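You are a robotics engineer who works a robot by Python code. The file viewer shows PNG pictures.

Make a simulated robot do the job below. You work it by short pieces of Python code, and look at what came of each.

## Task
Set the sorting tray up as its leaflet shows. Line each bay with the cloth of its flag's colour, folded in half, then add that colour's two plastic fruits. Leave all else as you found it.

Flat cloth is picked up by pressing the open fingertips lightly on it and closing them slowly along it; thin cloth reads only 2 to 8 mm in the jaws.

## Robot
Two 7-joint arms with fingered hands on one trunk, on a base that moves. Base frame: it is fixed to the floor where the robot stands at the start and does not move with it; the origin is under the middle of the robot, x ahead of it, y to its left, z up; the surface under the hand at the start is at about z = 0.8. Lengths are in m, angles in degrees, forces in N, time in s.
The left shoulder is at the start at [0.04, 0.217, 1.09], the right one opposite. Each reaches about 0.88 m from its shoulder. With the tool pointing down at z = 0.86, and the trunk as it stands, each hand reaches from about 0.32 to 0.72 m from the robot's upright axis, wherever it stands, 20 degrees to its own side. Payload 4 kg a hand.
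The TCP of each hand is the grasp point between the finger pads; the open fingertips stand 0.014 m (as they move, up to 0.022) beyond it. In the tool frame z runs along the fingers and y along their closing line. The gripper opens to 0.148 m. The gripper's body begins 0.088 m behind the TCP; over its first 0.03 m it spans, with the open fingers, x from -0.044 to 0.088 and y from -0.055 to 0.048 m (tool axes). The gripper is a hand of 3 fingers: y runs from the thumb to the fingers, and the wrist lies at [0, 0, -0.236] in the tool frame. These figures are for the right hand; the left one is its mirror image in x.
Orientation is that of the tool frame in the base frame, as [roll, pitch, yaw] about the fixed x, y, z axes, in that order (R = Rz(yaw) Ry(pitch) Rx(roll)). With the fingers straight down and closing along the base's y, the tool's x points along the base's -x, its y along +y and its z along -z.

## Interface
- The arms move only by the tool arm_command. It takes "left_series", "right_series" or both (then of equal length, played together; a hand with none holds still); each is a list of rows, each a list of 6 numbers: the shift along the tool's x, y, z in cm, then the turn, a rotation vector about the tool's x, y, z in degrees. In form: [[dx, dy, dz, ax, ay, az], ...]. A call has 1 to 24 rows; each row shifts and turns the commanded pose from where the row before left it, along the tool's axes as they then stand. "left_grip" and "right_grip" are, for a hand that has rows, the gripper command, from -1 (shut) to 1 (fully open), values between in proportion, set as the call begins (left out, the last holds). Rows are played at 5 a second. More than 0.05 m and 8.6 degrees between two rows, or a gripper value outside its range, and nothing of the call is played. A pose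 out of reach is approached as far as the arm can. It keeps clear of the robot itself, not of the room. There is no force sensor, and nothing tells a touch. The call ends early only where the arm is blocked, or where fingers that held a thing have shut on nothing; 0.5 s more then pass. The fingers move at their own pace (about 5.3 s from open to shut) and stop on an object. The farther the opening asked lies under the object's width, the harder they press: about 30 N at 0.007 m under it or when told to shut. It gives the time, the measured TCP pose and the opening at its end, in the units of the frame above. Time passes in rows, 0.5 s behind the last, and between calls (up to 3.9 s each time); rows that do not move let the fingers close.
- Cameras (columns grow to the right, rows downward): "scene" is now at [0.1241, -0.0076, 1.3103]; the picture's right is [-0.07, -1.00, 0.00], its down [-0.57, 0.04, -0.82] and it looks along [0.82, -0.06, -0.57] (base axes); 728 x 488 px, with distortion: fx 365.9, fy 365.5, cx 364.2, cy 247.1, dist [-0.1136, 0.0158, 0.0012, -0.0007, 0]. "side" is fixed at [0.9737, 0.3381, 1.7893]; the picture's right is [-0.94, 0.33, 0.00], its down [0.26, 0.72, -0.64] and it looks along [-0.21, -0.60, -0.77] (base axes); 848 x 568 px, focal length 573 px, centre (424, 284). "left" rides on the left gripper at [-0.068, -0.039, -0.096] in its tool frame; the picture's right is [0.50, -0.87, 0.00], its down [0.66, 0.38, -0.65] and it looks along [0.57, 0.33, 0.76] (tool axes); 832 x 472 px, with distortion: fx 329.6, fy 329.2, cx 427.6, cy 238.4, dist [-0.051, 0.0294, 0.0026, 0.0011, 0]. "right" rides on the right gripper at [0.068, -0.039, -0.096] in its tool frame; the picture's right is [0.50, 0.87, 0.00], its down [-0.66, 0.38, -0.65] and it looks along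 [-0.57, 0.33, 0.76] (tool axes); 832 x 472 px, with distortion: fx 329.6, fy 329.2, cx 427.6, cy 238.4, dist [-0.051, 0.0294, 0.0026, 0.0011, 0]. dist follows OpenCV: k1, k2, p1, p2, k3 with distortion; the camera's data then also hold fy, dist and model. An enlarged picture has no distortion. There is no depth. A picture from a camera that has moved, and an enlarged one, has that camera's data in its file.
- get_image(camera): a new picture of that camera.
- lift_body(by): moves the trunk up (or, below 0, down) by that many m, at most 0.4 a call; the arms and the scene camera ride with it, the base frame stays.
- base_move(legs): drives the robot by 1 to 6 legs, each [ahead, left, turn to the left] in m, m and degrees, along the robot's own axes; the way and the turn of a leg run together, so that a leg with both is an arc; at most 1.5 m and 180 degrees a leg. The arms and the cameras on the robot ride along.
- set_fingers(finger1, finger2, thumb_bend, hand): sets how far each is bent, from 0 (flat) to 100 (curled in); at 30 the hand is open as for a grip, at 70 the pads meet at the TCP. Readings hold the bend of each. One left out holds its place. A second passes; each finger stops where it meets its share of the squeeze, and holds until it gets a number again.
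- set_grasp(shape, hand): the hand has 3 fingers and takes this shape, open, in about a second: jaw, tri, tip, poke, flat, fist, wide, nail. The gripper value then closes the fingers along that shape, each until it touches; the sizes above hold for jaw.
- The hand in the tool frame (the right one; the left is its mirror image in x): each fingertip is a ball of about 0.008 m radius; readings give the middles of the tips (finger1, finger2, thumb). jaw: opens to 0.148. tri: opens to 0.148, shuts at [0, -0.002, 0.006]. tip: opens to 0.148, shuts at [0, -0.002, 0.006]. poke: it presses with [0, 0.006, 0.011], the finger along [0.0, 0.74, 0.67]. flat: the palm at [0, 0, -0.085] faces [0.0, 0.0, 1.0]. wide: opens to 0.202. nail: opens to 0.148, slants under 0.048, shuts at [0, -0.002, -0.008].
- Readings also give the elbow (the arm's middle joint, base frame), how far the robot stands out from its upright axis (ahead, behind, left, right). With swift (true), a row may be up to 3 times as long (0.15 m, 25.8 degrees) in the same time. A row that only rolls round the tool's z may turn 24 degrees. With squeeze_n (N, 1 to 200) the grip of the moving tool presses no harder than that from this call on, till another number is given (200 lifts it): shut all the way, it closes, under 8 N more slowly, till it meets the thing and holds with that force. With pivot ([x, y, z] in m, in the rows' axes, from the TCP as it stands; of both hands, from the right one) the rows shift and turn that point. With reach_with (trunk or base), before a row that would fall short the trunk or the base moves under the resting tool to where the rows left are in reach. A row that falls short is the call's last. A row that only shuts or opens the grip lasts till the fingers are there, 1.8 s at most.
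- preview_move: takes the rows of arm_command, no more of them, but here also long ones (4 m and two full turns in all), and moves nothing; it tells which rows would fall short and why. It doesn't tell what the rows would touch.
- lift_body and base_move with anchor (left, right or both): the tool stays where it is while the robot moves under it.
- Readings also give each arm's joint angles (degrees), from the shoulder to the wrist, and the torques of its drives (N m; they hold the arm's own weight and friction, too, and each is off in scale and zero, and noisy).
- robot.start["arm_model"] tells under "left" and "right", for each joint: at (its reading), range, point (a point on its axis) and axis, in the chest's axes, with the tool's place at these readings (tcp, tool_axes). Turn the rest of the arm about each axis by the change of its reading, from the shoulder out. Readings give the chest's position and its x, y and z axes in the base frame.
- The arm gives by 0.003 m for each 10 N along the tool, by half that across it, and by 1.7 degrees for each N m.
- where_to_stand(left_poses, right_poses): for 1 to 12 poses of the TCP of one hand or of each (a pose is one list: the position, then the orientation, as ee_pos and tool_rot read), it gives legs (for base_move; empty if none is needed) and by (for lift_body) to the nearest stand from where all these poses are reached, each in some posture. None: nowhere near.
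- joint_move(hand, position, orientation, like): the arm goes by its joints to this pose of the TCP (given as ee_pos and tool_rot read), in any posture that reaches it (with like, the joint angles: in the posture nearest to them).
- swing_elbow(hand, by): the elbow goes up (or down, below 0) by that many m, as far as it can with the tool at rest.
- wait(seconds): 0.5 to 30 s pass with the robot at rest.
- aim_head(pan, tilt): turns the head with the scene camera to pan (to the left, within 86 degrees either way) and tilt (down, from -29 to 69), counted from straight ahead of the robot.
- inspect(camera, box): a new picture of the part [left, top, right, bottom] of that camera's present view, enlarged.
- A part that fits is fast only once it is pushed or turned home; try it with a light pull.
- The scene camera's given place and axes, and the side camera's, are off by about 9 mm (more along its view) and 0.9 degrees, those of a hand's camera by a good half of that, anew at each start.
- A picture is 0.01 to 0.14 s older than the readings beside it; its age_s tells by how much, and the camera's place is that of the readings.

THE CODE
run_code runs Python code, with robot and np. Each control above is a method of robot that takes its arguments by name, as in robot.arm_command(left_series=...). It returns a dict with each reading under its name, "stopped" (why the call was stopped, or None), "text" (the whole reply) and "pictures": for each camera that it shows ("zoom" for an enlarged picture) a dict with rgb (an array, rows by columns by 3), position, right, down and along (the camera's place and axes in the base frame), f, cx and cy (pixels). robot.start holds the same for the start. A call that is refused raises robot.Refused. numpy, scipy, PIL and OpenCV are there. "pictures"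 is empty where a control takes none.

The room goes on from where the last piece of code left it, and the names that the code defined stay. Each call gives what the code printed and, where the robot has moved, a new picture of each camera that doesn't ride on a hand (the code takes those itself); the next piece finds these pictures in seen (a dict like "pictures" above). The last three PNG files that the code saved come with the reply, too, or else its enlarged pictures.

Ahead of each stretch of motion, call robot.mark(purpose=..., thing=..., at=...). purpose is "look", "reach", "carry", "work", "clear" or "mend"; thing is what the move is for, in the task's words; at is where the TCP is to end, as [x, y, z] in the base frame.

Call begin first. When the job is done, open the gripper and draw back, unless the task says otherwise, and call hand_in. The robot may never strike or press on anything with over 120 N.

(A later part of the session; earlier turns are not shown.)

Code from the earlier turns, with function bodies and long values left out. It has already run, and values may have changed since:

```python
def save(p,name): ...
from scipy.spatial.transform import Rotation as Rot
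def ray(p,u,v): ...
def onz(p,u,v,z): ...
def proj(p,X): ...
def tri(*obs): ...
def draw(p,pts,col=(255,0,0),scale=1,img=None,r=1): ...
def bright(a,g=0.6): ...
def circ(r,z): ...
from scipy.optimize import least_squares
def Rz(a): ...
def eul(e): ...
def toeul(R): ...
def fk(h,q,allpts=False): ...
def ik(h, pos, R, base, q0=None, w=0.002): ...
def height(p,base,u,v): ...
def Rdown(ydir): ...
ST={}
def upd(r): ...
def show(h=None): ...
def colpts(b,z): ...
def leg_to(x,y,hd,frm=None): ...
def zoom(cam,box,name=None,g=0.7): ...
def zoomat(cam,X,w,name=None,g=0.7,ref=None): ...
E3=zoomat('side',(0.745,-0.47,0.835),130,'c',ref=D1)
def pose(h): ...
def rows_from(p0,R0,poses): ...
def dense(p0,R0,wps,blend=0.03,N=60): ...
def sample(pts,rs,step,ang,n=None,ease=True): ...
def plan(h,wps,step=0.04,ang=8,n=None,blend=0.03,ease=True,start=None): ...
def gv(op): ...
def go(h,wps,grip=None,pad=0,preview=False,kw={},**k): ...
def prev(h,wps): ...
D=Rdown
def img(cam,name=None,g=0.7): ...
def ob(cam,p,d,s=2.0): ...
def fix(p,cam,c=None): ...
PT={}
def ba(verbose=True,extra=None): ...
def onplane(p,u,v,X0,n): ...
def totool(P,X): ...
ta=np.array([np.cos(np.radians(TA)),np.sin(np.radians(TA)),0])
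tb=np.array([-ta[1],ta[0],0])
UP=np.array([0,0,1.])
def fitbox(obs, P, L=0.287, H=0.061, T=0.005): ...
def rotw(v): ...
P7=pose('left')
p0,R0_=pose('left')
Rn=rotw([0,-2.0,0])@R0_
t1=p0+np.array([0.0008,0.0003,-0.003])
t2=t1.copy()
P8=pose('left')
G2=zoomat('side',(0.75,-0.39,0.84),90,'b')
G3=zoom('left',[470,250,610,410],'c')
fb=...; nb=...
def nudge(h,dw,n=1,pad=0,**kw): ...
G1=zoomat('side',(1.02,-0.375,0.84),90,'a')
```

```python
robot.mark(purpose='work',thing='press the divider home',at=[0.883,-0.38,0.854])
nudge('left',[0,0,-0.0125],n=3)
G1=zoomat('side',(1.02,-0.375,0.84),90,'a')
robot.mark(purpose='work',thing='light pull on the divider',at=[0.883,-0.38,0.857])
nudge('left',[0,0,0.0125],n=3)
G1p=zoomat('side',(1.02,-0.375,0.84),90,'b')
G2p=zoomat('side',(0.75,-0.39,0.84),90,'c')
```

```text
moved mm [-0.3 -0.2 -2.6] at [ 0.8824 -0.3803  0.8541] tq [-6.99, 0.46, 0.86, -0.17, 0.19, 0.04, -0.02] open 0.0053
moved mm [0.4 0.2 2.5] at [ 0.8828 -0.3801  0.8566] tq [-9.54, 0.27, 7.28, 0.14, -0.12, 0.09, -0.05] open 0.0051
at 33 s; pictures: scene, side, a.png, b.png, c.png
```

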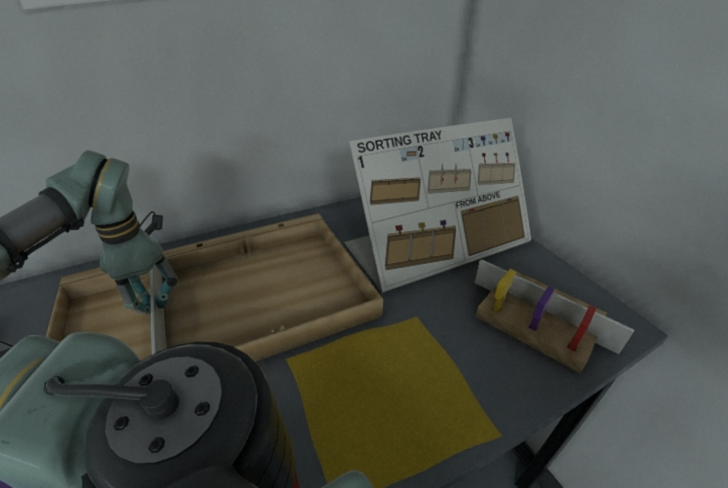

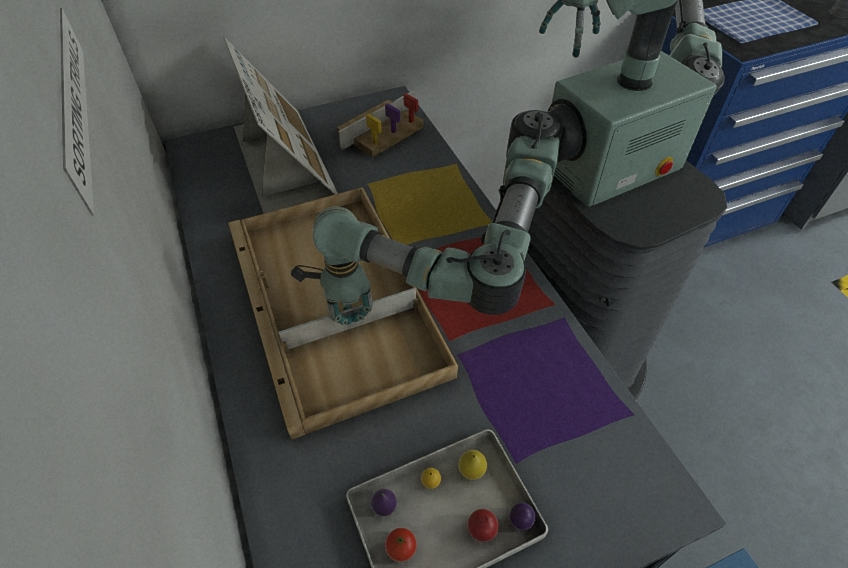

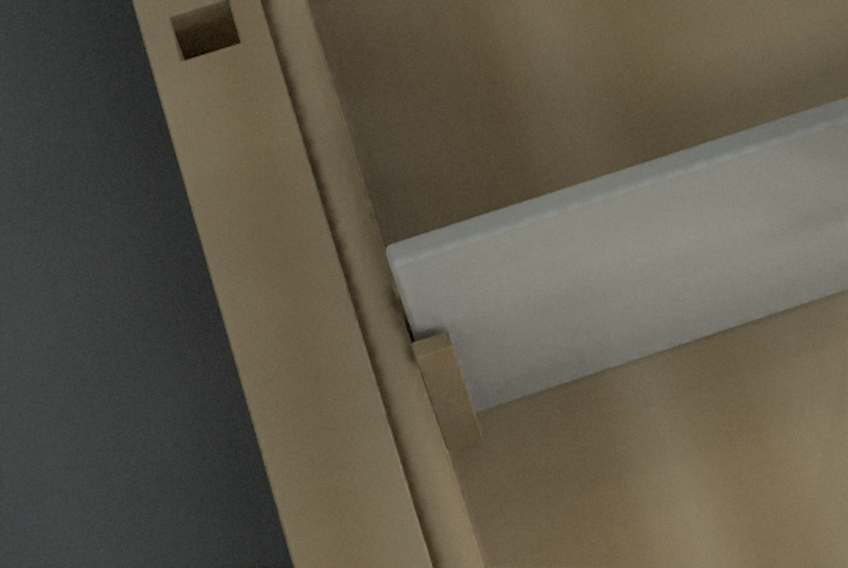

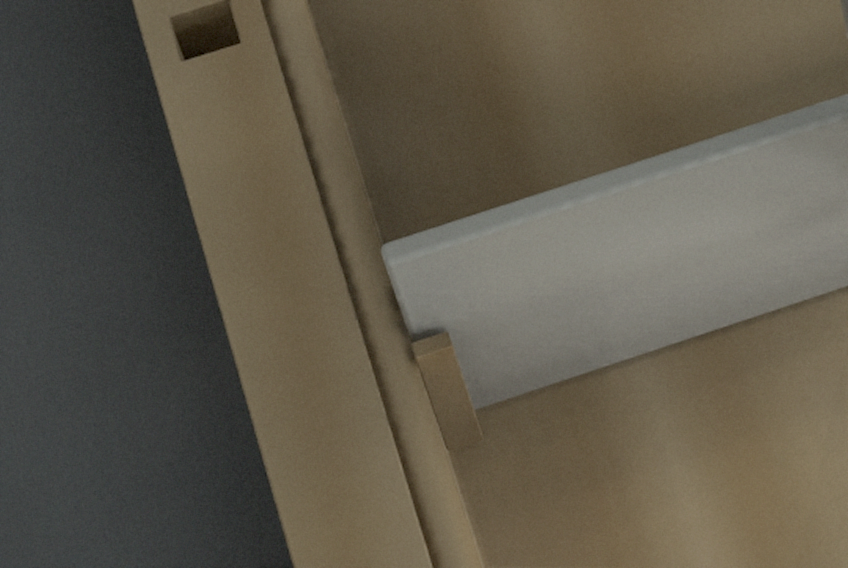

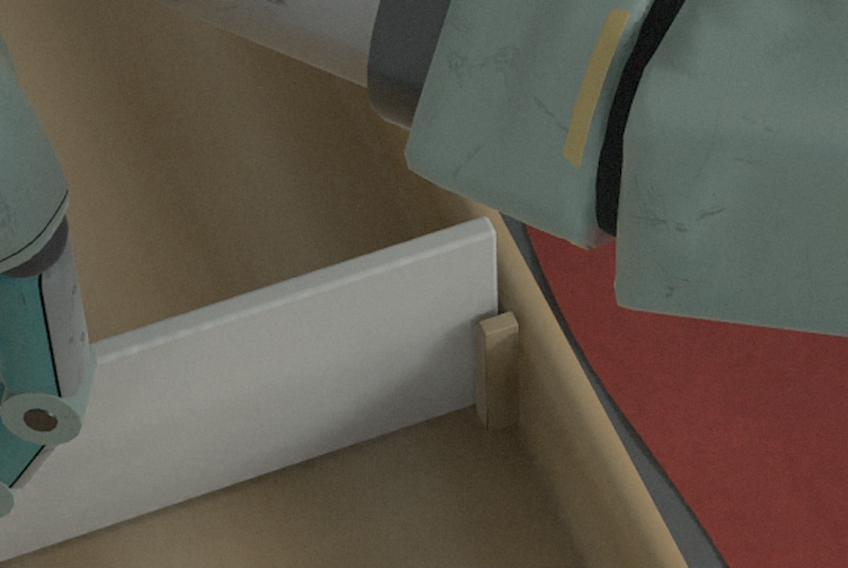

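```python
TR={}
def reset_track(h): TR[h]={'T':(np.zeros(3),np.eye(3)),'obs':[],'C':pose(h)};note_track(h)
def note_track(h):
    t=TR[h];t['obs'].append((t['T'],pose(h)));t['obs']=t['obs'][-14:]
    C=t['C']
    def f(x):
        R=C[1]@Rot.from_rotvec(x[3:]).as_matrix();p=C[0]+x[:3];res=[]
        for (tp,tR),(mp,mR) in t['obs']:
            res+=[(p+R@tp-mp)/0.0007,np.degrees(Rot.from_matrix(mR.T@R@tR).as_rotvec())/0.25]
        return np.concatenate(res)
    x=least_squares(f,np.zeros(6),x_scale=1e-3,loss='soft_l1').x
    t['C']=(C[0]+x[:3],C[1]@Rot.from_rotvec(x[3:]).as_matrix())
def cmd(h):
    t=TR[h];return t['C'][0]+t['C'][1]@t['T'][0],t['C'][1]@t['T'][1]
def adv(h,rows):
    p,R=TR[h]['T']
    for r in rows: p=p+R@np.array(r[:3])/100;R=R@Rot.from_rotvec(np.radians(r[3:])).as_matrix()
    TR[h]['T']=(p,R)
def play(series,grips={},free=True,**kw):
    n=len(next(iter(series.values())))
    for i in range(0,n,24):
        a={h+'_series':s[i:i+24] for h,s in series.items()};a.update(kw)
        if i==0: a.update({h+'_grip':g for h,g in grips.items() if g is not None})
        r=upd(robot.arm_command(**a))
        if r['stopped']:
            print(r['text'])
            for h in series: reset_track(h)
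            return r
        for h,s in series.items(): adv(h,s[i:i+24])
    for h in series:
        c=cmd(h);p,R=pose(h)
        print(h,'rows',n,'at',p,'meas-cmd mm',((p-c[0])*1000).round(1),'deg',np.degrees(Rot.from_matrix(R@c[1].T).as_rotvec()).round(2),'open',ST[h+'_opening'])
        if free: note_track(h)
    return r
def go(h,wps,grip=None,pad=0,pre=0,preview=False,free=True,kw={},**k):
    rows=[[0.]*6]*pre+plan(h,wps,start=cmd(h),**k)+[[0.]*6]*pad
    if preview:
        print(len(rows),robot.preview_move(**{h+'_series':rows[:24]})['text'].split('\n')[0]);return
    return play({h:rows},{h:grip},free,**kw)
reset_track('left');reset_track('right')
p0,R0_=cmd('left')
go('left',[(p0+[-0.0003,0,-0.0025],R0_)],n=1,free=False)
robot.mark(purpose='clear',thing='divider in the left slot',at=[0.883,-0.38,0.93])
go('left',[(cmd('left')[0]+[0,0,0.0015],R0_)],grip=gv(0.045),n=1,pad=3)
c1=(PT['d1f']+PT['d1n'])/2;a=PT['d1f']-PT['d1n'];a1=np.degrees(np.arctan2(a[1],a[0]));print(c1,a1)
n=np.array([np.cos(np.radians(a1+90)),np.sin(np.radians(a1+90)),0])
g1=np.r_[c1[:2],0.857]+n*0.003
robot.mark(purpose='reach',thing='second divider',at=list(map(float,g1)))
p0=cmd('left')[0]
wps=[(p0+UP*0.07,R0_),((0.72,-0.72,0.96),D(104)),(g1+UP*0.095,D(a1+90)),(g1+UP*0.055,D(a1+90))]
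go('left',wps,step=0.046,blend=0.036)
H9=img('left','a');P9=pose('left')
K1=zoom('scene',[470,225,650,380],'b')
K2=zoomat('side',(0.885,-0.38,0.84),190,'c')
```

```text
left rows 1 at [ 0.882  -0.3801  0.855 ] meas-cmd mm [-0.5  0.   0.9] deg [0. 0. 0.] open 0.0051
left rows 4 at [ 0.8823 -0.3801  0.8561] meas-cmd mm [-0.2  0.   0.5] deg [0. 0. 0.] open 0.0451
[ 0.6269 -1.045   0.8686] 25.91145158843816
left rows 19 at [ 0.6243 -1.0419  0.9115] meas-cmd mm [-1.3  0.4 -0.5] deg [ 0.31 -0.18 -0.21] open 0.0458
at 40 s; pictures: scene, side, a.png, b.png, c.png
```

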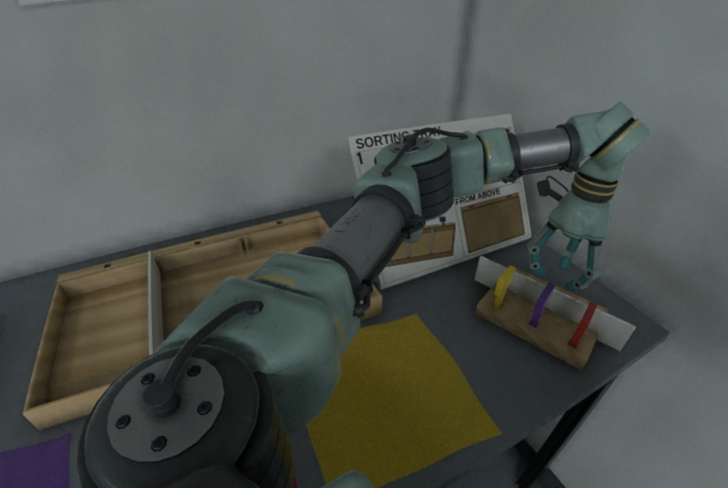

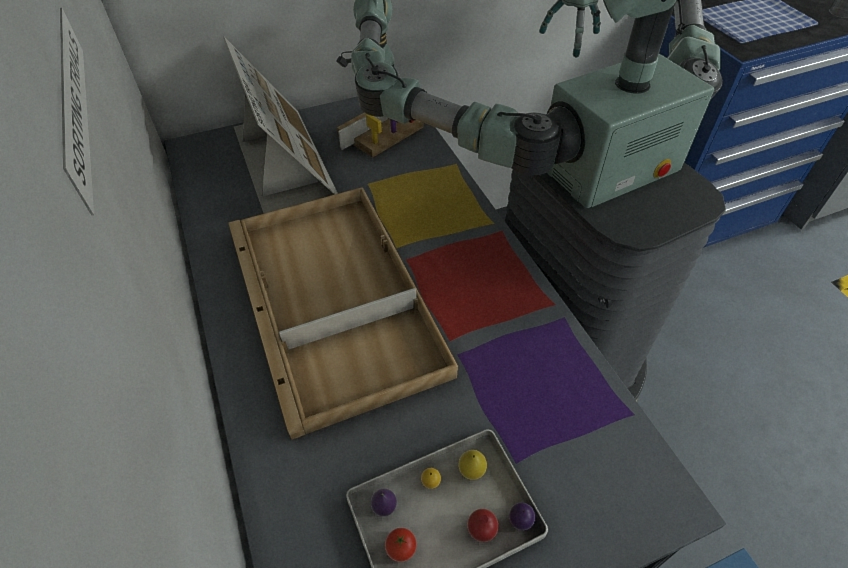

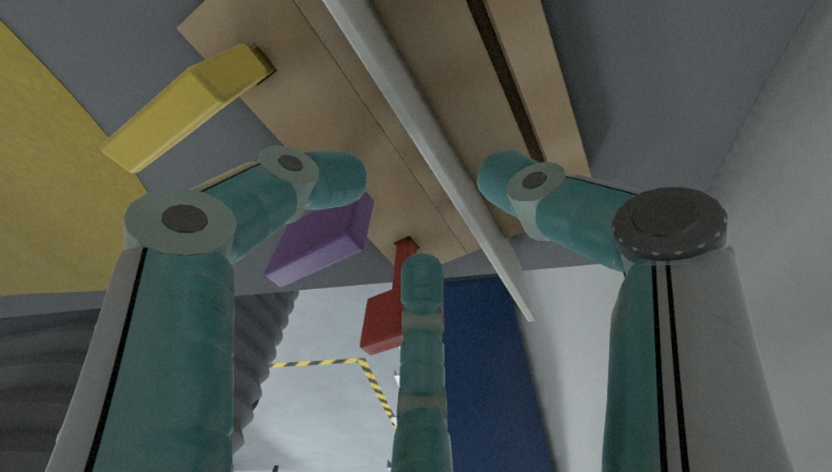

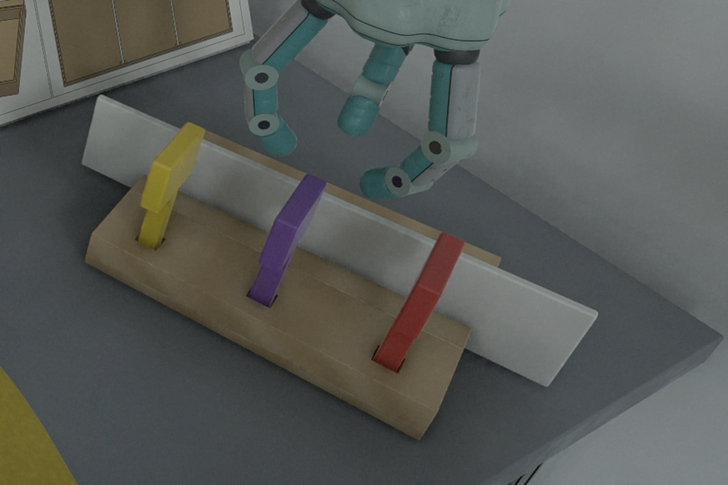

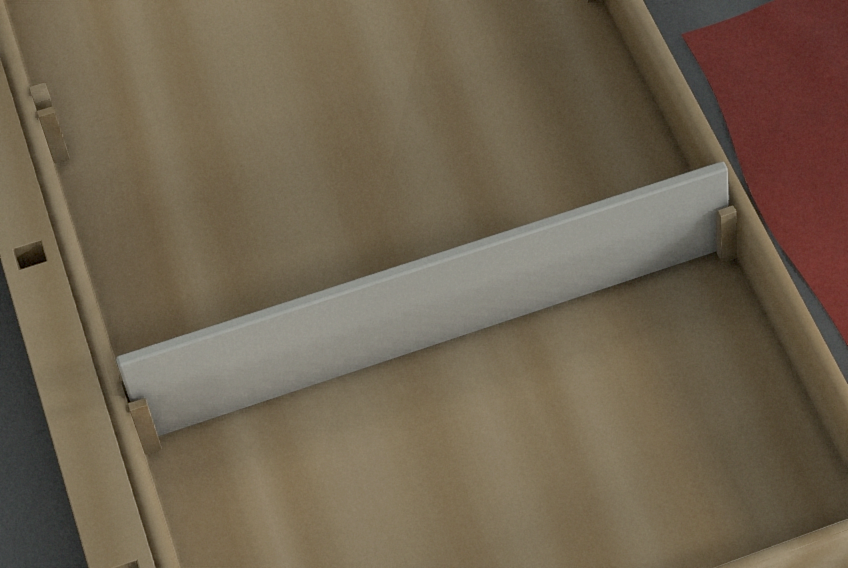

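```python
print(proj(fix(H9,'left'),PT['d1n']),proj(fix(K1,'scene'),[PT['d1n'],PT['d1f']]))
go('left',[(g1,D(a1+90))],step=0.02)
HD=zoom('left',[100,150,520,472],'a');PD=pose('left')
go('left',[(g1+n*0.0005,D(a1+90))],grip=-1,n=1,pad=6,free=False)
print(ST['left_fingertips'])
G3=zoom('left',[470,250,610,410],'b')
```

```text
[[531.9932 320.6857]] [[596.5327 312.8613]
 [ 99.4128  94.3693]]
left rows 4 at [ 0.6267 -1.042   0.8563] meas-cmd mm [ 1.1  0.3 -0.7] deg [ 0.31  0.04 -0.21] open 0.0458
left rows 7 at [ 0.6257 -1.0416  0.8565] meas-cmd mm [ 0.3  0.2 -0.5] deg [ 0.36 -0.05 -0.21] open 0.0085
[[-0.0088, 0.0051, 0.0078], [0.011, 0.0059, 0.006], [0.0003, -0.0149, 0.0054]]
at 44 s; pictures: scene, side, a.png, b.png
```

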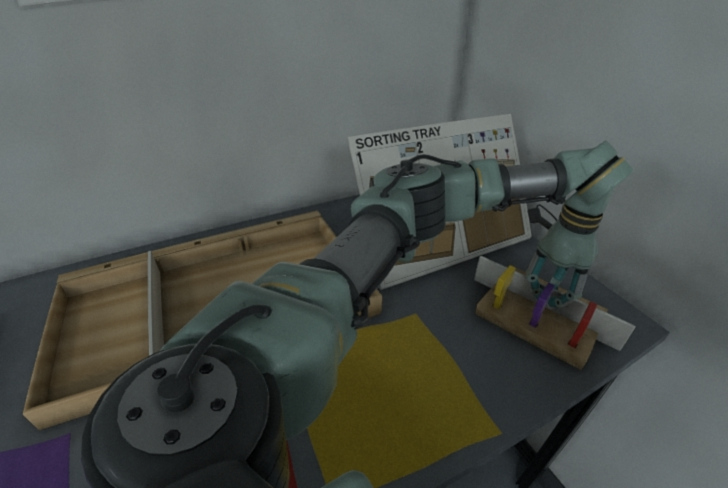

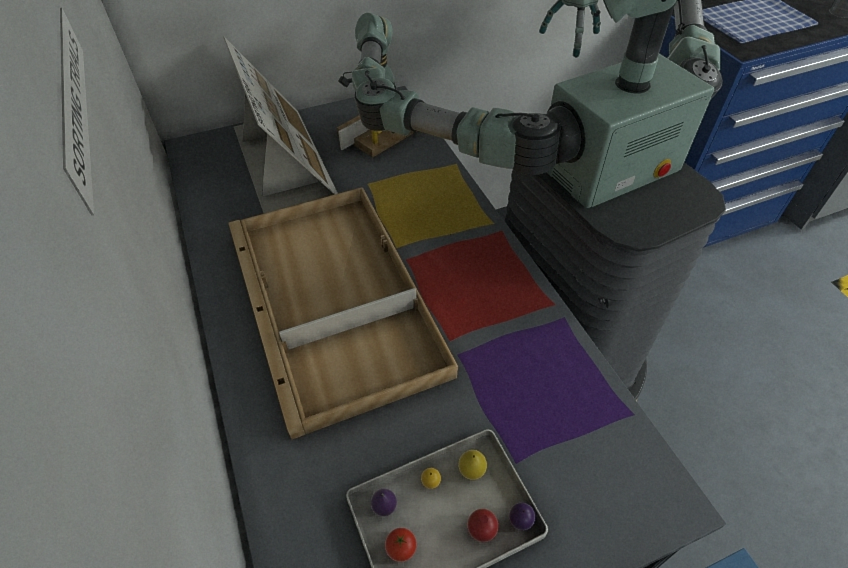

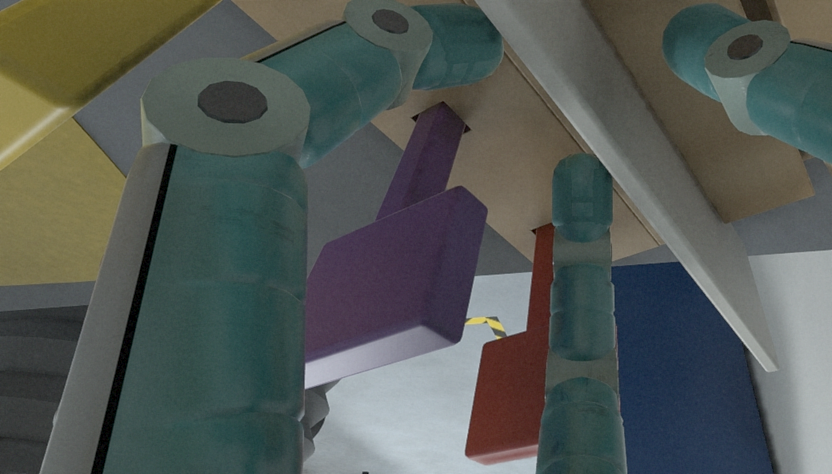

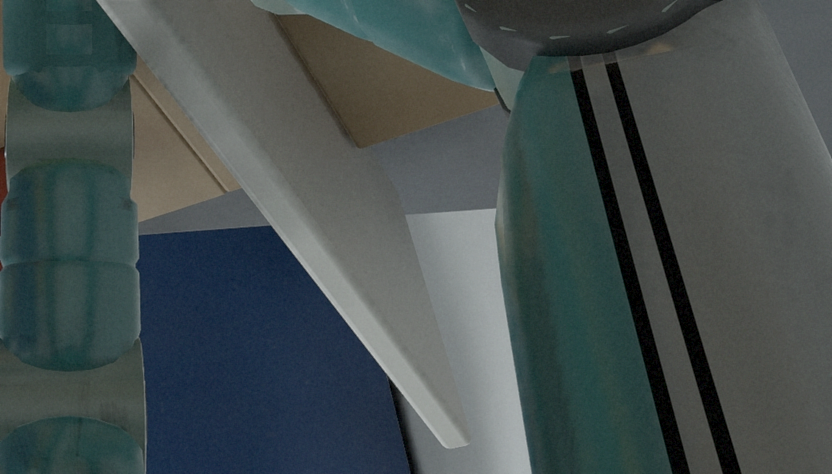

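```python
hov2=np.array([0.893,-0.5667,0.905])
robot.mark(purpose='carry',thing='second divider to the right slot',at=[0.893,-0.567,0.856])
p0,R0_=cmd('left')
go('left',[(p0+UP*0.045,R0_)],step=0.015,ease=False)
print(ST['left_fingertips'],ST['left_bend'])
P10=pose('left')
G3=zoom('left',[470,250,610,410],'b')
F1=zoom('scene',[465,222,660,345],'a')
```

```text
left rows 4 at [ 0.626  -1.0414  0.9009] meas-cmd mm [ 0.6  0.4 -1.1] deg [ 0.36 -0.05 -0.21] open 0.0083
[[-0.0029, 0.0048, 0.0038], [0.0053, 0.0043, 0.0032], [0.0005, -0.0116, 0.0056]] [72.0, 71.0, 67.0]
at 45 s; pictures: scene, side, b.png, a.png
```

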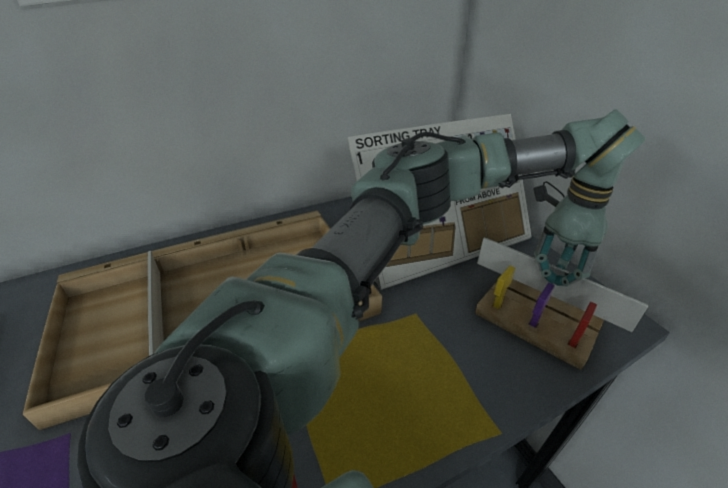

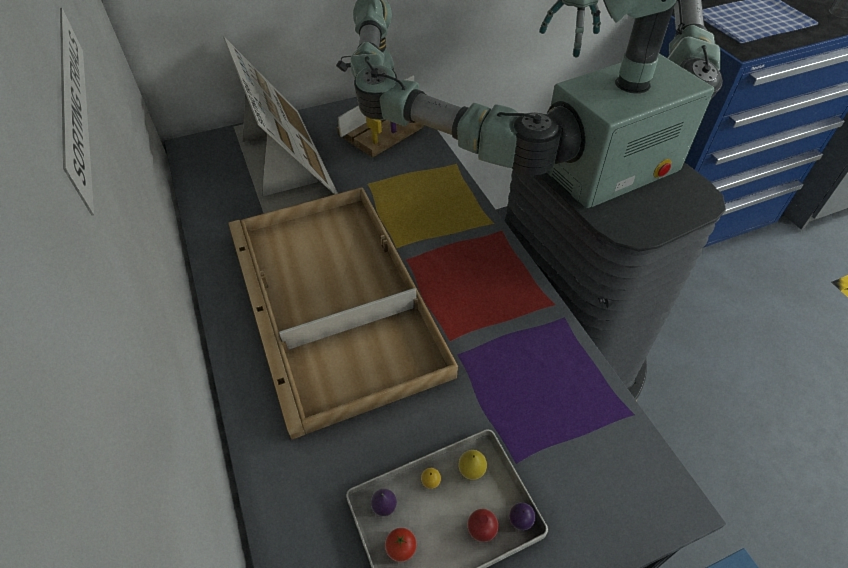

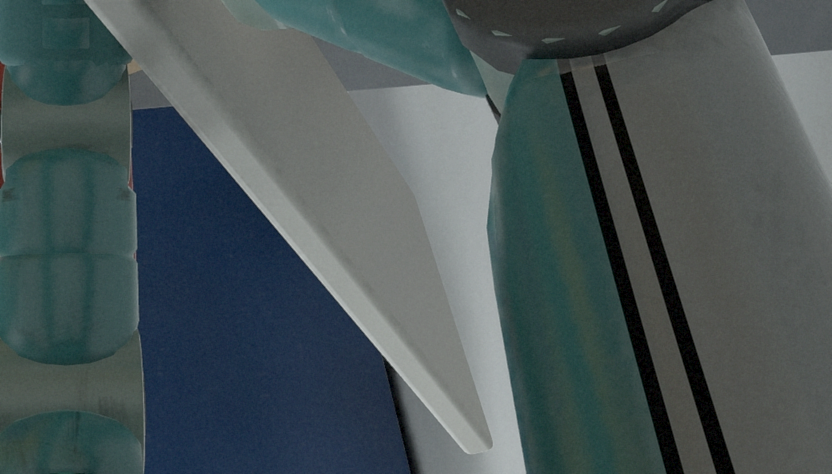

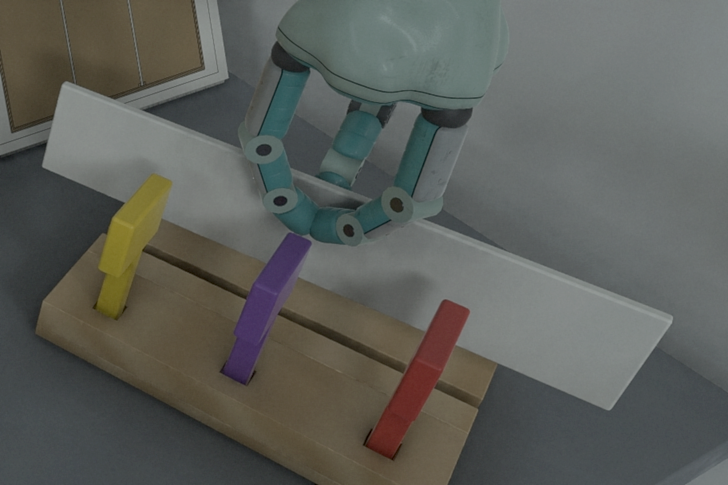

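```python
nb,fb,xh=fitbox([('left',G3,(1,0,-1),(480,450)),('left',G3,(1,-1,1),(414,194)),('scene',F1,(1,0,-1),(672,318)),('scene',F1,(-1,0,-1),(64,82)),('scene',F1,(1,1,1),(609,411)),('scene',F1,(-1,1,1),(41,166))],P10,L=0.2877,H=0.0597)
def hand_for(xh,cbox,ydir):
    Rb=D(ydir);R=Rb@Rot.from_rotvec(xh[3:6]).as_matrix().T
    return np.array(cbox)-R@xh[:3],R
# seated first divider: bottom ends (0.7402,-0.3916),(1.0276,-0.3762); the second slot is one bay further
cs2=np.array([0.8835,-0.3836,0])+ (PT['h2']-PT['h1'] if 'h1' in PT else 0)*0+np.array([0.0106,-0.1864,0])
print('slot2 near/far from ribs',(PT['s2nLw']+[0.0006,-0.0105,0]),(PT['s2fLt']+PT['s2fRt'])/2+ta*0.0078)
hp,hR=hand_for(xh,cs2+UP*(0.847+0.006+0.03),93.2);print(hp,toeul(hR))
p0,R0_=cmd('left')
wps=[(p0+UP*0.075,R0_),((0.645,-0.80,0.98),D(107)),((0.80,-0.60,0.95),hR),(hp+UP*0.03,hR),(hp,hR)]
go('left',wps,step=0.04,blend=0.04)
P11=pose('left')
G1=zoomat('side',(1.03,-0.562,0.87),90,'a')
G2=zoomat('side',(0.76,-0.576,0.87),90,'b')
G3=zoom('left',[470,250,610,410],'c')
```

```text
in hand [ 0.7981 -3.9191 17.1129] [ 0.1733  0.2012 -1.6875] [0.2874 0.0592] res [ 0.1  0.3 -0.7 -0.9  0.6  0.1 -1.2 -0.   0.8 -0.6  0.6 -0.1 -0.5 -0.9 -0.9  0.1]
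slot2 near/far from ribs [ 0.7503 -0.5764  0.8468] [ 1.0396 -0.5596  0.8458]
[ 0.8947 -0.5661  0.9001] [ 179.8237    0.1987 -178.4878]
left rows 18 at [ 0.8944 -0.5655  0.8999] meas-cmd mm [-0.3  0.6 -0.2] deg [ 0.02 -0.   -0.01] open 0.0083
at 50 s; pictures: scene, side, a.png, b.png, c.png
```

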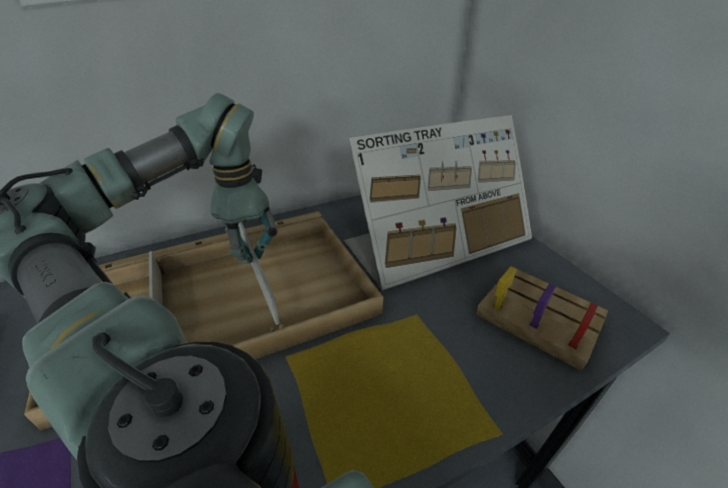

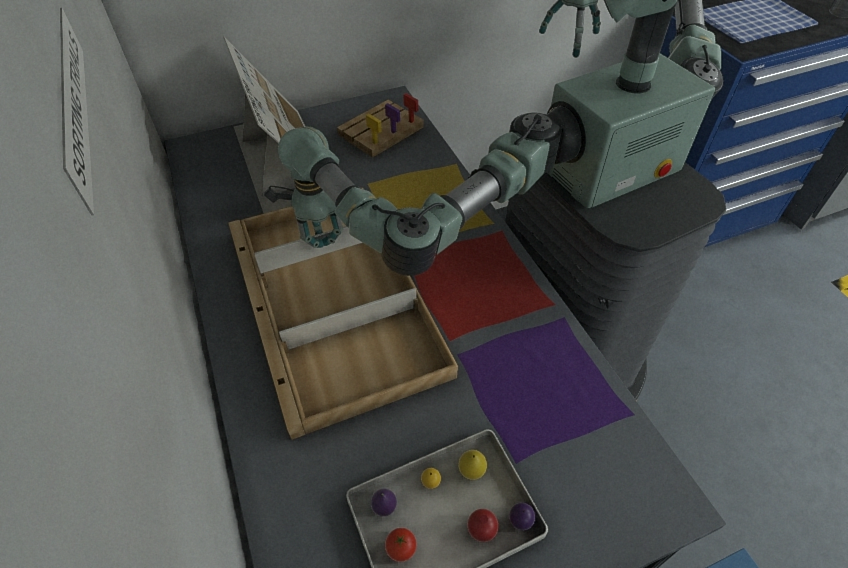

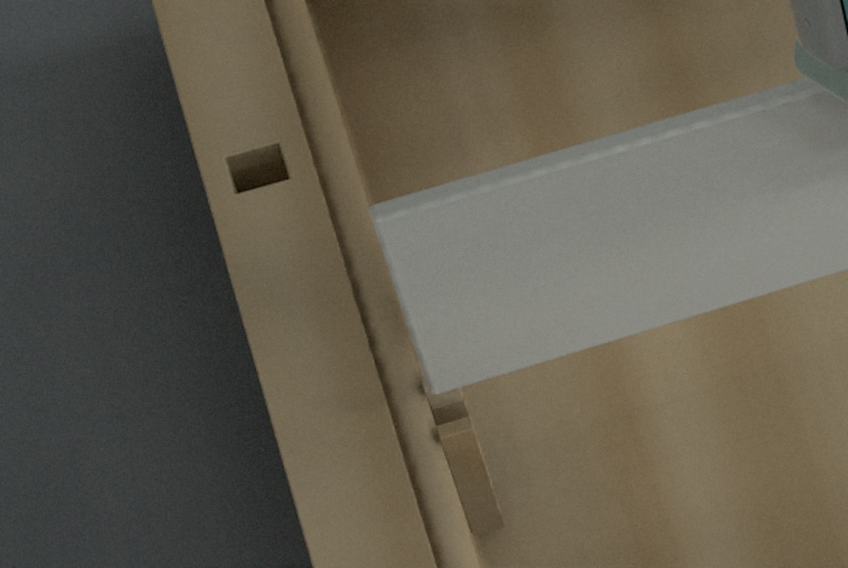

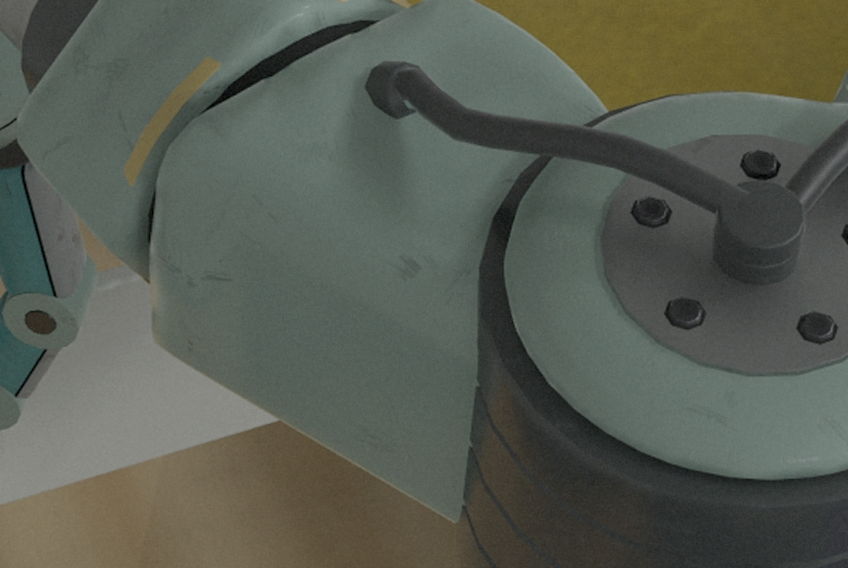

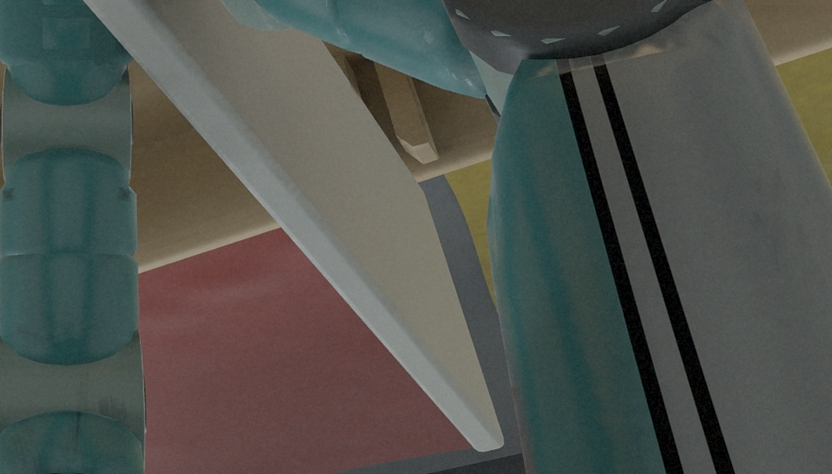

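```python
G4=zoom('scene',[215,215,305,340],'a')
G5=zoom('scene',[250,295,300,340],'b')
G6=zoom('scene',[220,215,275,265],'c')
```

```text
at 50 s; pictures: a.png, b.png, c.png
```

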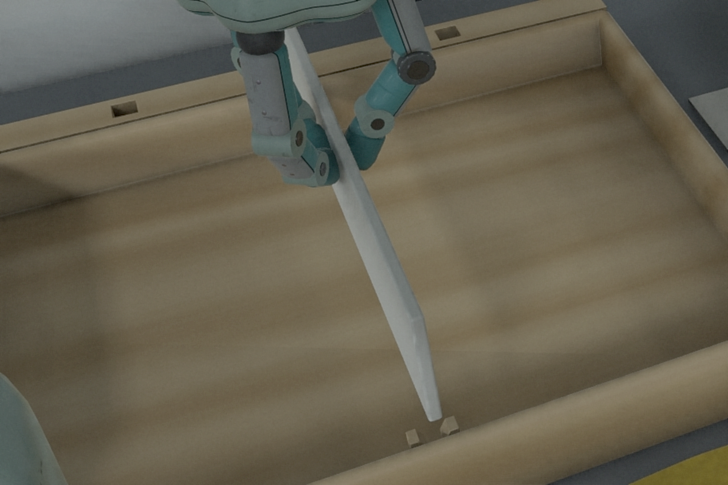

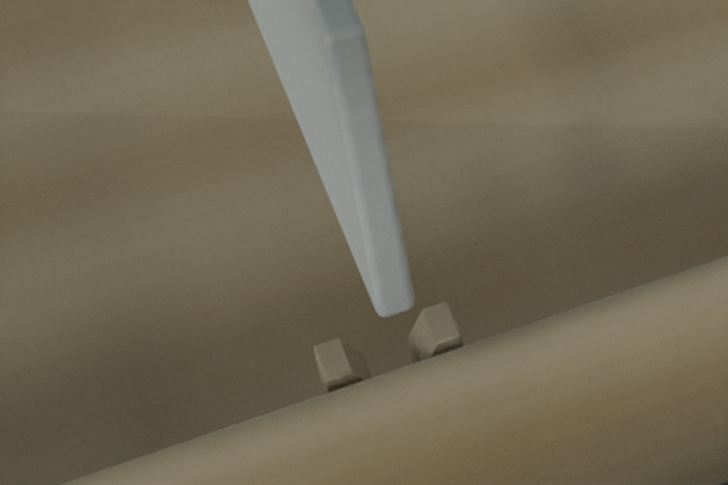

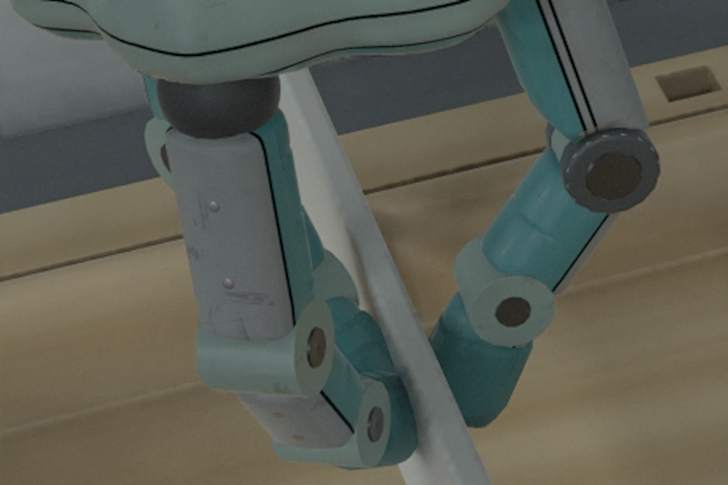

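```python
ob('scene',G5,{'s2nLi':(313,346),'s2nLw':(326,382),'s2nRi':(446,302),'s2nRw':(460,336)},4)
ob('side',E3,{'s2nRi':(306,64),'s2nRw':(327,58)});ob('left',G3,{'s2nRi':(430,143),'s2nRw':(439,160)},3)
names=ba()
for n_ in ('s2nLi','s2nLw','s2nRi','s2nRw','s2fLt','s2fRt'): print(n_,PT[n_])
nb,fb,xh=fitbox([('left',G3,(1,0,-1),(490,448)),('left',G3,(1,-1,1),(423,190)),('scene',G5,(1,0,-1),(346,36)),('scene',G5,(1,0,1),(398,313)),('side',G1,(-1,0,-1),(371,210)),('side',G1,(-1,1,1),(432,395))],P11,L=0.2877,H=0.0597)
sn=(PT['s2nLw']+PT['s2nRw'])/2;sf=(PT['s2fLt']+PT['s2fRt'])/2+ta*0.0078
print(nb,fb);print(sn,sf)
print('near',(nb-sn)@ta,(nb-sn)@tb,'far',(fb-sf)@ta,(fb-sf)@tb)
```

```text
scene [0.0755 1.5404 3.9554] [ 0.1963 -0.0937 -0.248 ]
side [ 0.3761 -3.8304  4.0209] [ 0.1894 -0.2474 -0.0832]
left [1.5485 1.6863 6.0365] [-0.1402  0.3739 -0.1189]
right [-0.7974  2.278  -4.9649] [-0.1445 -0.1266 -0.0699]
rms 0.3264325781990316
s2nLi [ 0.7563 -0.5667  0.8454]
s2nLw [ 0.7485 -0.5673  0.8451]
s2nRi [ 0.7572 -0.5877  0.8452]
s2nRw [ 0.7495 -0.5881  0.8452]
s2fLt [ 1.0302 -0.5488  0.8465]
s2fRt [ 1.032  -0.5706  0.8454]
in hand [ 0.7212 -3.1839 16.3733] [-0.0998 -0.2162 -3.0015] [0.288  0.0593] res [ 3.3 -0.6 -0.4 -0.7 -2.2 -0.3 -0.2  0.6  1.   1.  -0.8 -1.   0.6 -0.9 -0.2 -0.1]
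[ 0.7505 -0.5798  0.8528] [ 1.0376 -0.5572  0.855 ]
[ 0.749  -0.5777  0.8452] [ 1.0389 -0.5592  0.8459]
near 0.0013984817950017134 -0.0022001551353084572 far -0.0011965656634811298 0.002141463596842399
at 50 s; pictures: none, as the robot has not moved
```

```python
p0,R0_=cmd('left')
Rn=rotw([0,0.3,0])@rotw([0,0,-0.86])@R0_
go('left',[(p0+[0.0001,0,-0.003],Rn),(p0+[0.0001,0,-0.02],Rn)],step=0.005,blend=0,ease=False,free=False)
G1=zoomat('side',(1.03,-0.562,0.85),90,'a')
G5=zoom('scene',[250,295,300,340],'b')
G3=zoom('left',[470,250,610,410],'c')
print(ST['left_joint torques'])
```

```text
left rows 5 at [ 0.8945 -0.5656  0.8801] meas-cmd mm [-0.2  0.4  0. ] deg [-0.08 -0.    0.14] open 0.0083
[-0.7, -0.65, 6.95, -0.68, 0.14, -0.12, -0.01]
at 51 s; pictures: scene, side, a.png, b.png, c.png
```

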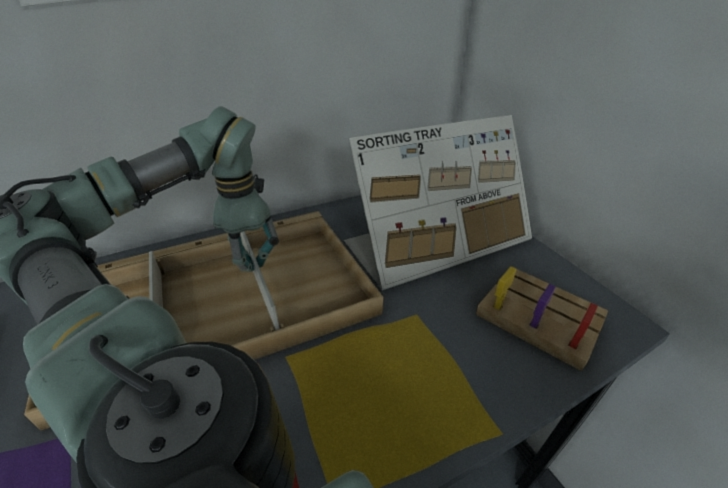

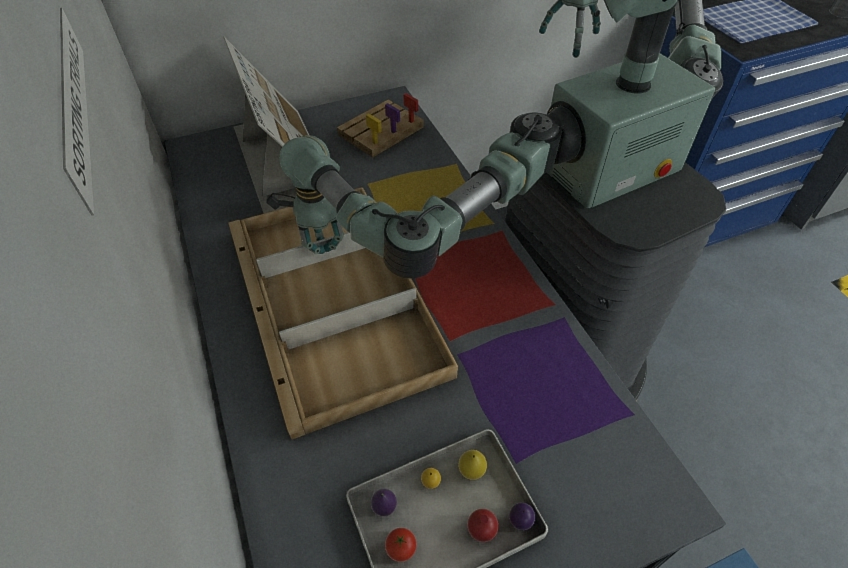

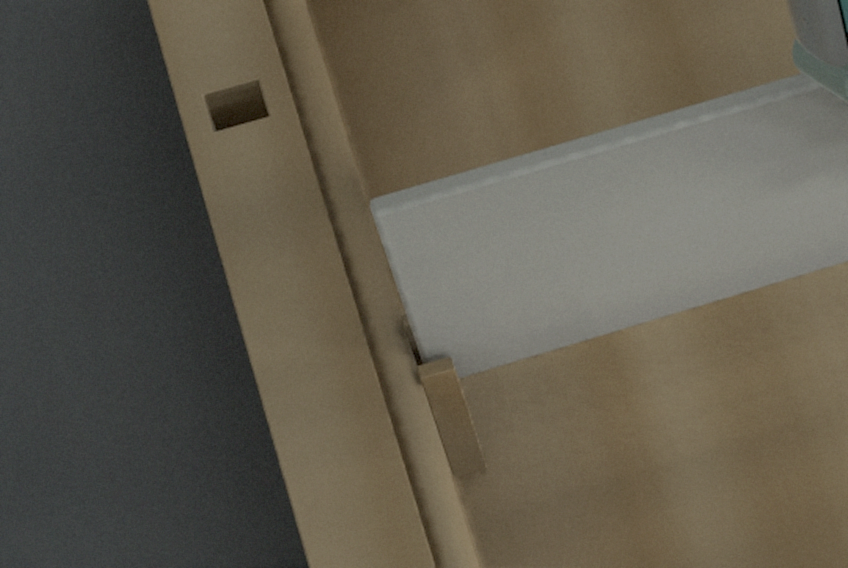

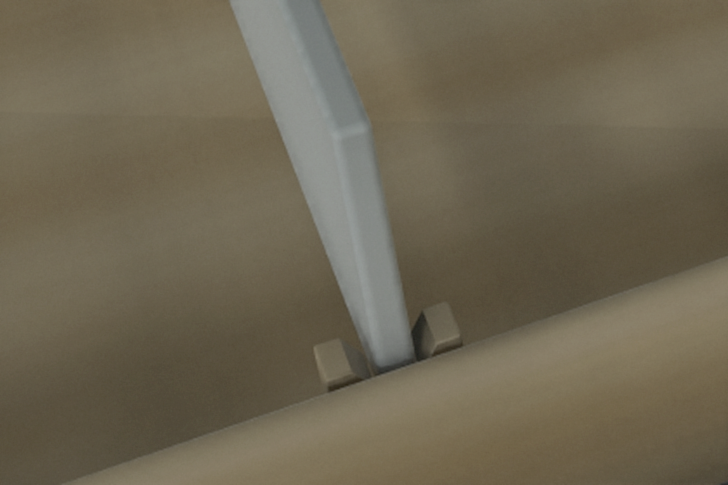

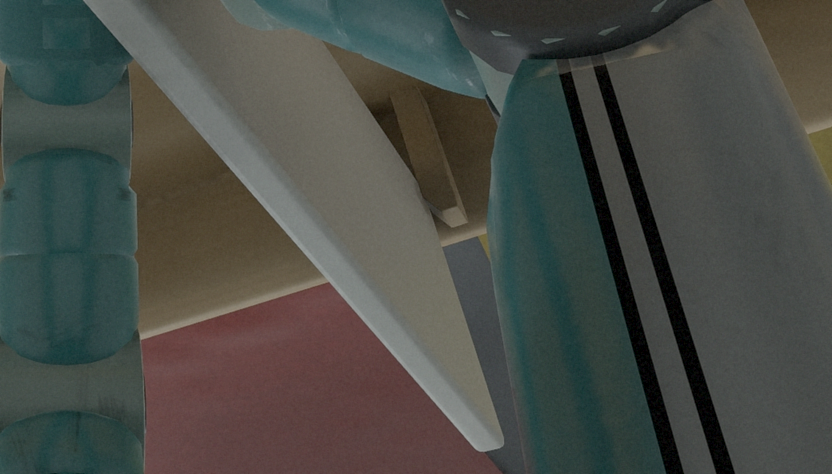

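```python
robot.mark(purpose='work',thing='press the divider home in the right slot',at=[0.8945,-0.566,0.854])
p0,R0_=cmd('left')
go('left',[(np.r_[p0[:2],0.8515],R0_)],step=0.008,blend=0,free=False)
print(ST['left_joint torques'])
G1=zoomat('side',(1.03,-0.562,0.84),90,'a')
FS=zoom('scene',[480,255,610,360],'b')
FD=zoom('side',[345,80,440,150],'c')
```

```text
left rows 5 at [ 0.8944 -0.5658  0.8554] meas-cmd mm [-0.3  0.2  3.9] deg [-0.18 -0.21  0.14] open 0.0083
[-1.84, -1.54, 4.42, -0.42, 0.33, -0.05, -0.05]
at 53 s; pictures: scene, side, a.png, b.png, c.png
```

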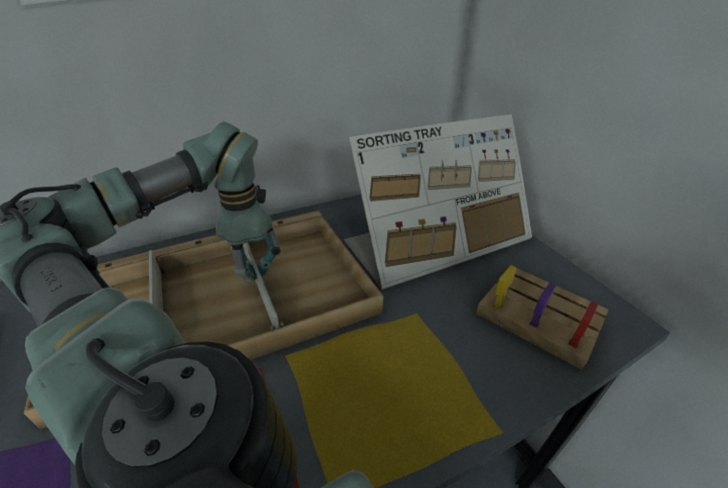

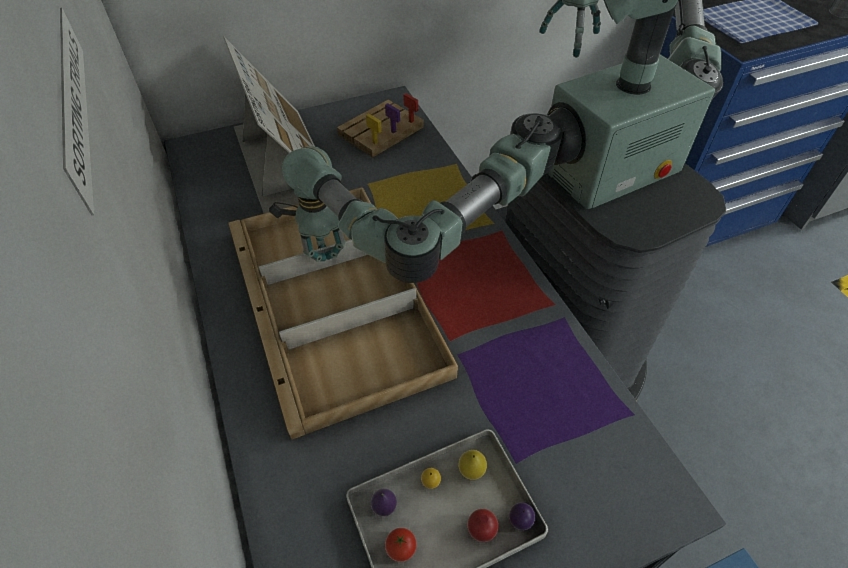

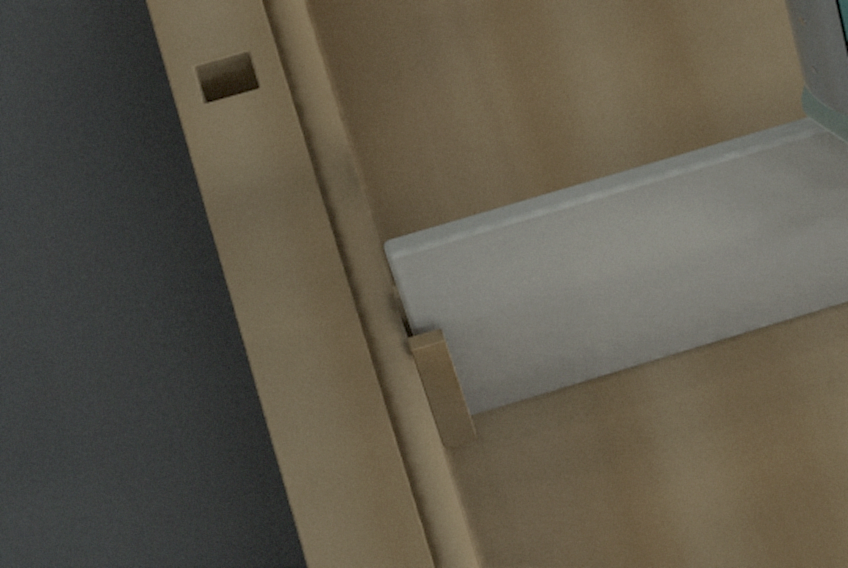

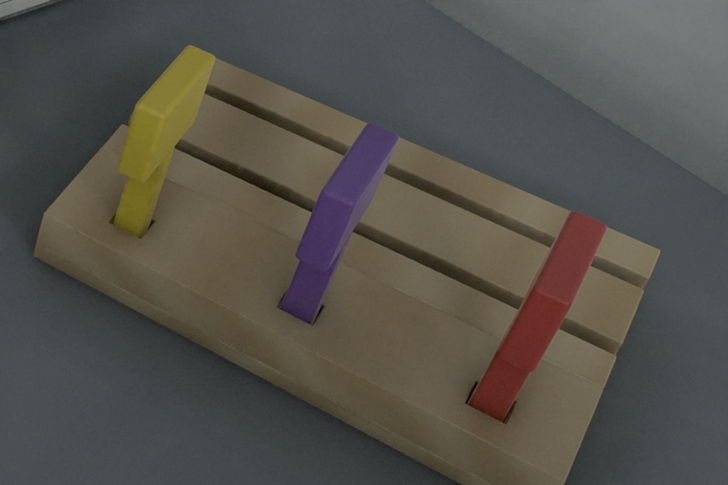

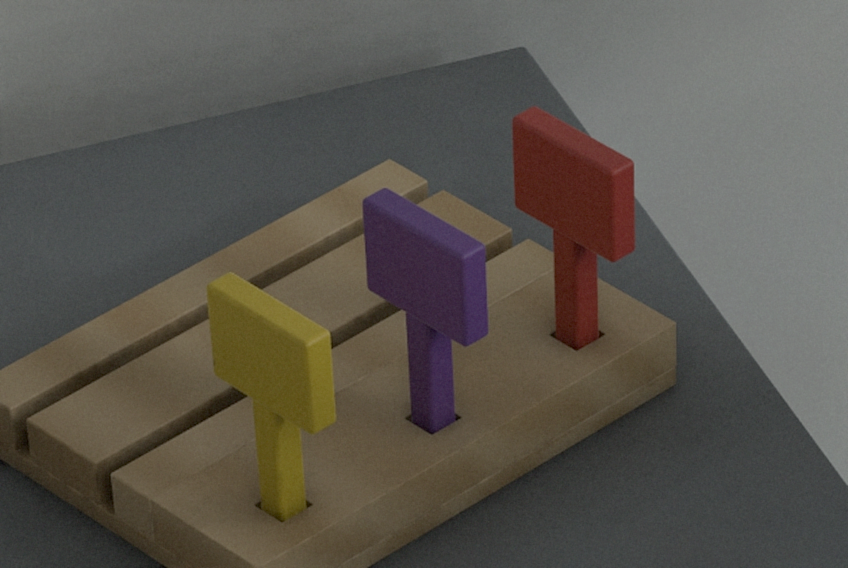

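```python
FL={}
for k,(a1_,a2_,b1_,b2_) in {'y':((202,50),(149,112),(220,277),(320,337)),'p':((383,128),(338,198),(375,193),(474,250)),'r':((589,216),(552,296),(524,113),(623,164))}.items():
    A,e1=tri((fix(FS,'scene'),*a1_),(fix(FD,'side'),*b1_));B,e2=tri((fix(FS,'scene'),*a2_),(fix(FD,'side'),*b2_))
    FL[k]=((A+B)/2,np.degrees(np.arctan2(*(B-A)[1::-1])));print(k,FL[k],np.linalg.norm(A-B),e1,e2)
print('head bottom',tri((fix(FS,'scene'),514,368),(fix(FD,'side'),624,257)),tri((fix(FS,'scene'),313,268),(fix(FD,'side'),477,341)))
print('stem at rack',onz(fix(FS,'scene'),490,415,0.826),onz(fix(FS,'scene'),473,406,0.826),onz(fix(FS,'scene'),503,421,0.826))
print(onz(fix(FS,'scene'),573,211,0.9055),onz(fix(FS,'scene'),607,224,0.9055))
```

```text
y (array([ 0.6634, -0.9613,  0.9034]), np.float64(116.06536678637225)) 0.049136295722213744 [0.0004, 0.0004] [0.0006, 0.0006]
p (array([ 0.6006, -0.9922,  0.9032]), np.float64(116.53988511099615)) 0.04810149325586374 [0.0003, 0.0003] [0.0005, 0.0005]
r (array([ 0.5378, -1.0224,  0.9036]), np.float64(116.49898091088617)) 0.04846343954685928 [0.0, 0.0] [0.0008, 0.0008]
head bottom (array([ 0.5269, -1.0013,  0.8674]), [0.0007, 0.0007]) (array([ 0.5897, -0.9724,  0.8666]), [0.0004, 0.0004])
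stem at rack [ 0.5334 -1.0168  0.826 ] [ 0.5388 -1.0144  0.826 ] [ 0.5296 -1.0189  0.826 ]
[ 0.5513 -1.0384  0.9055] [ 0.5422 -1.0438  0.9055]
at 53 s; pictures: none, as the robot has not moved
```

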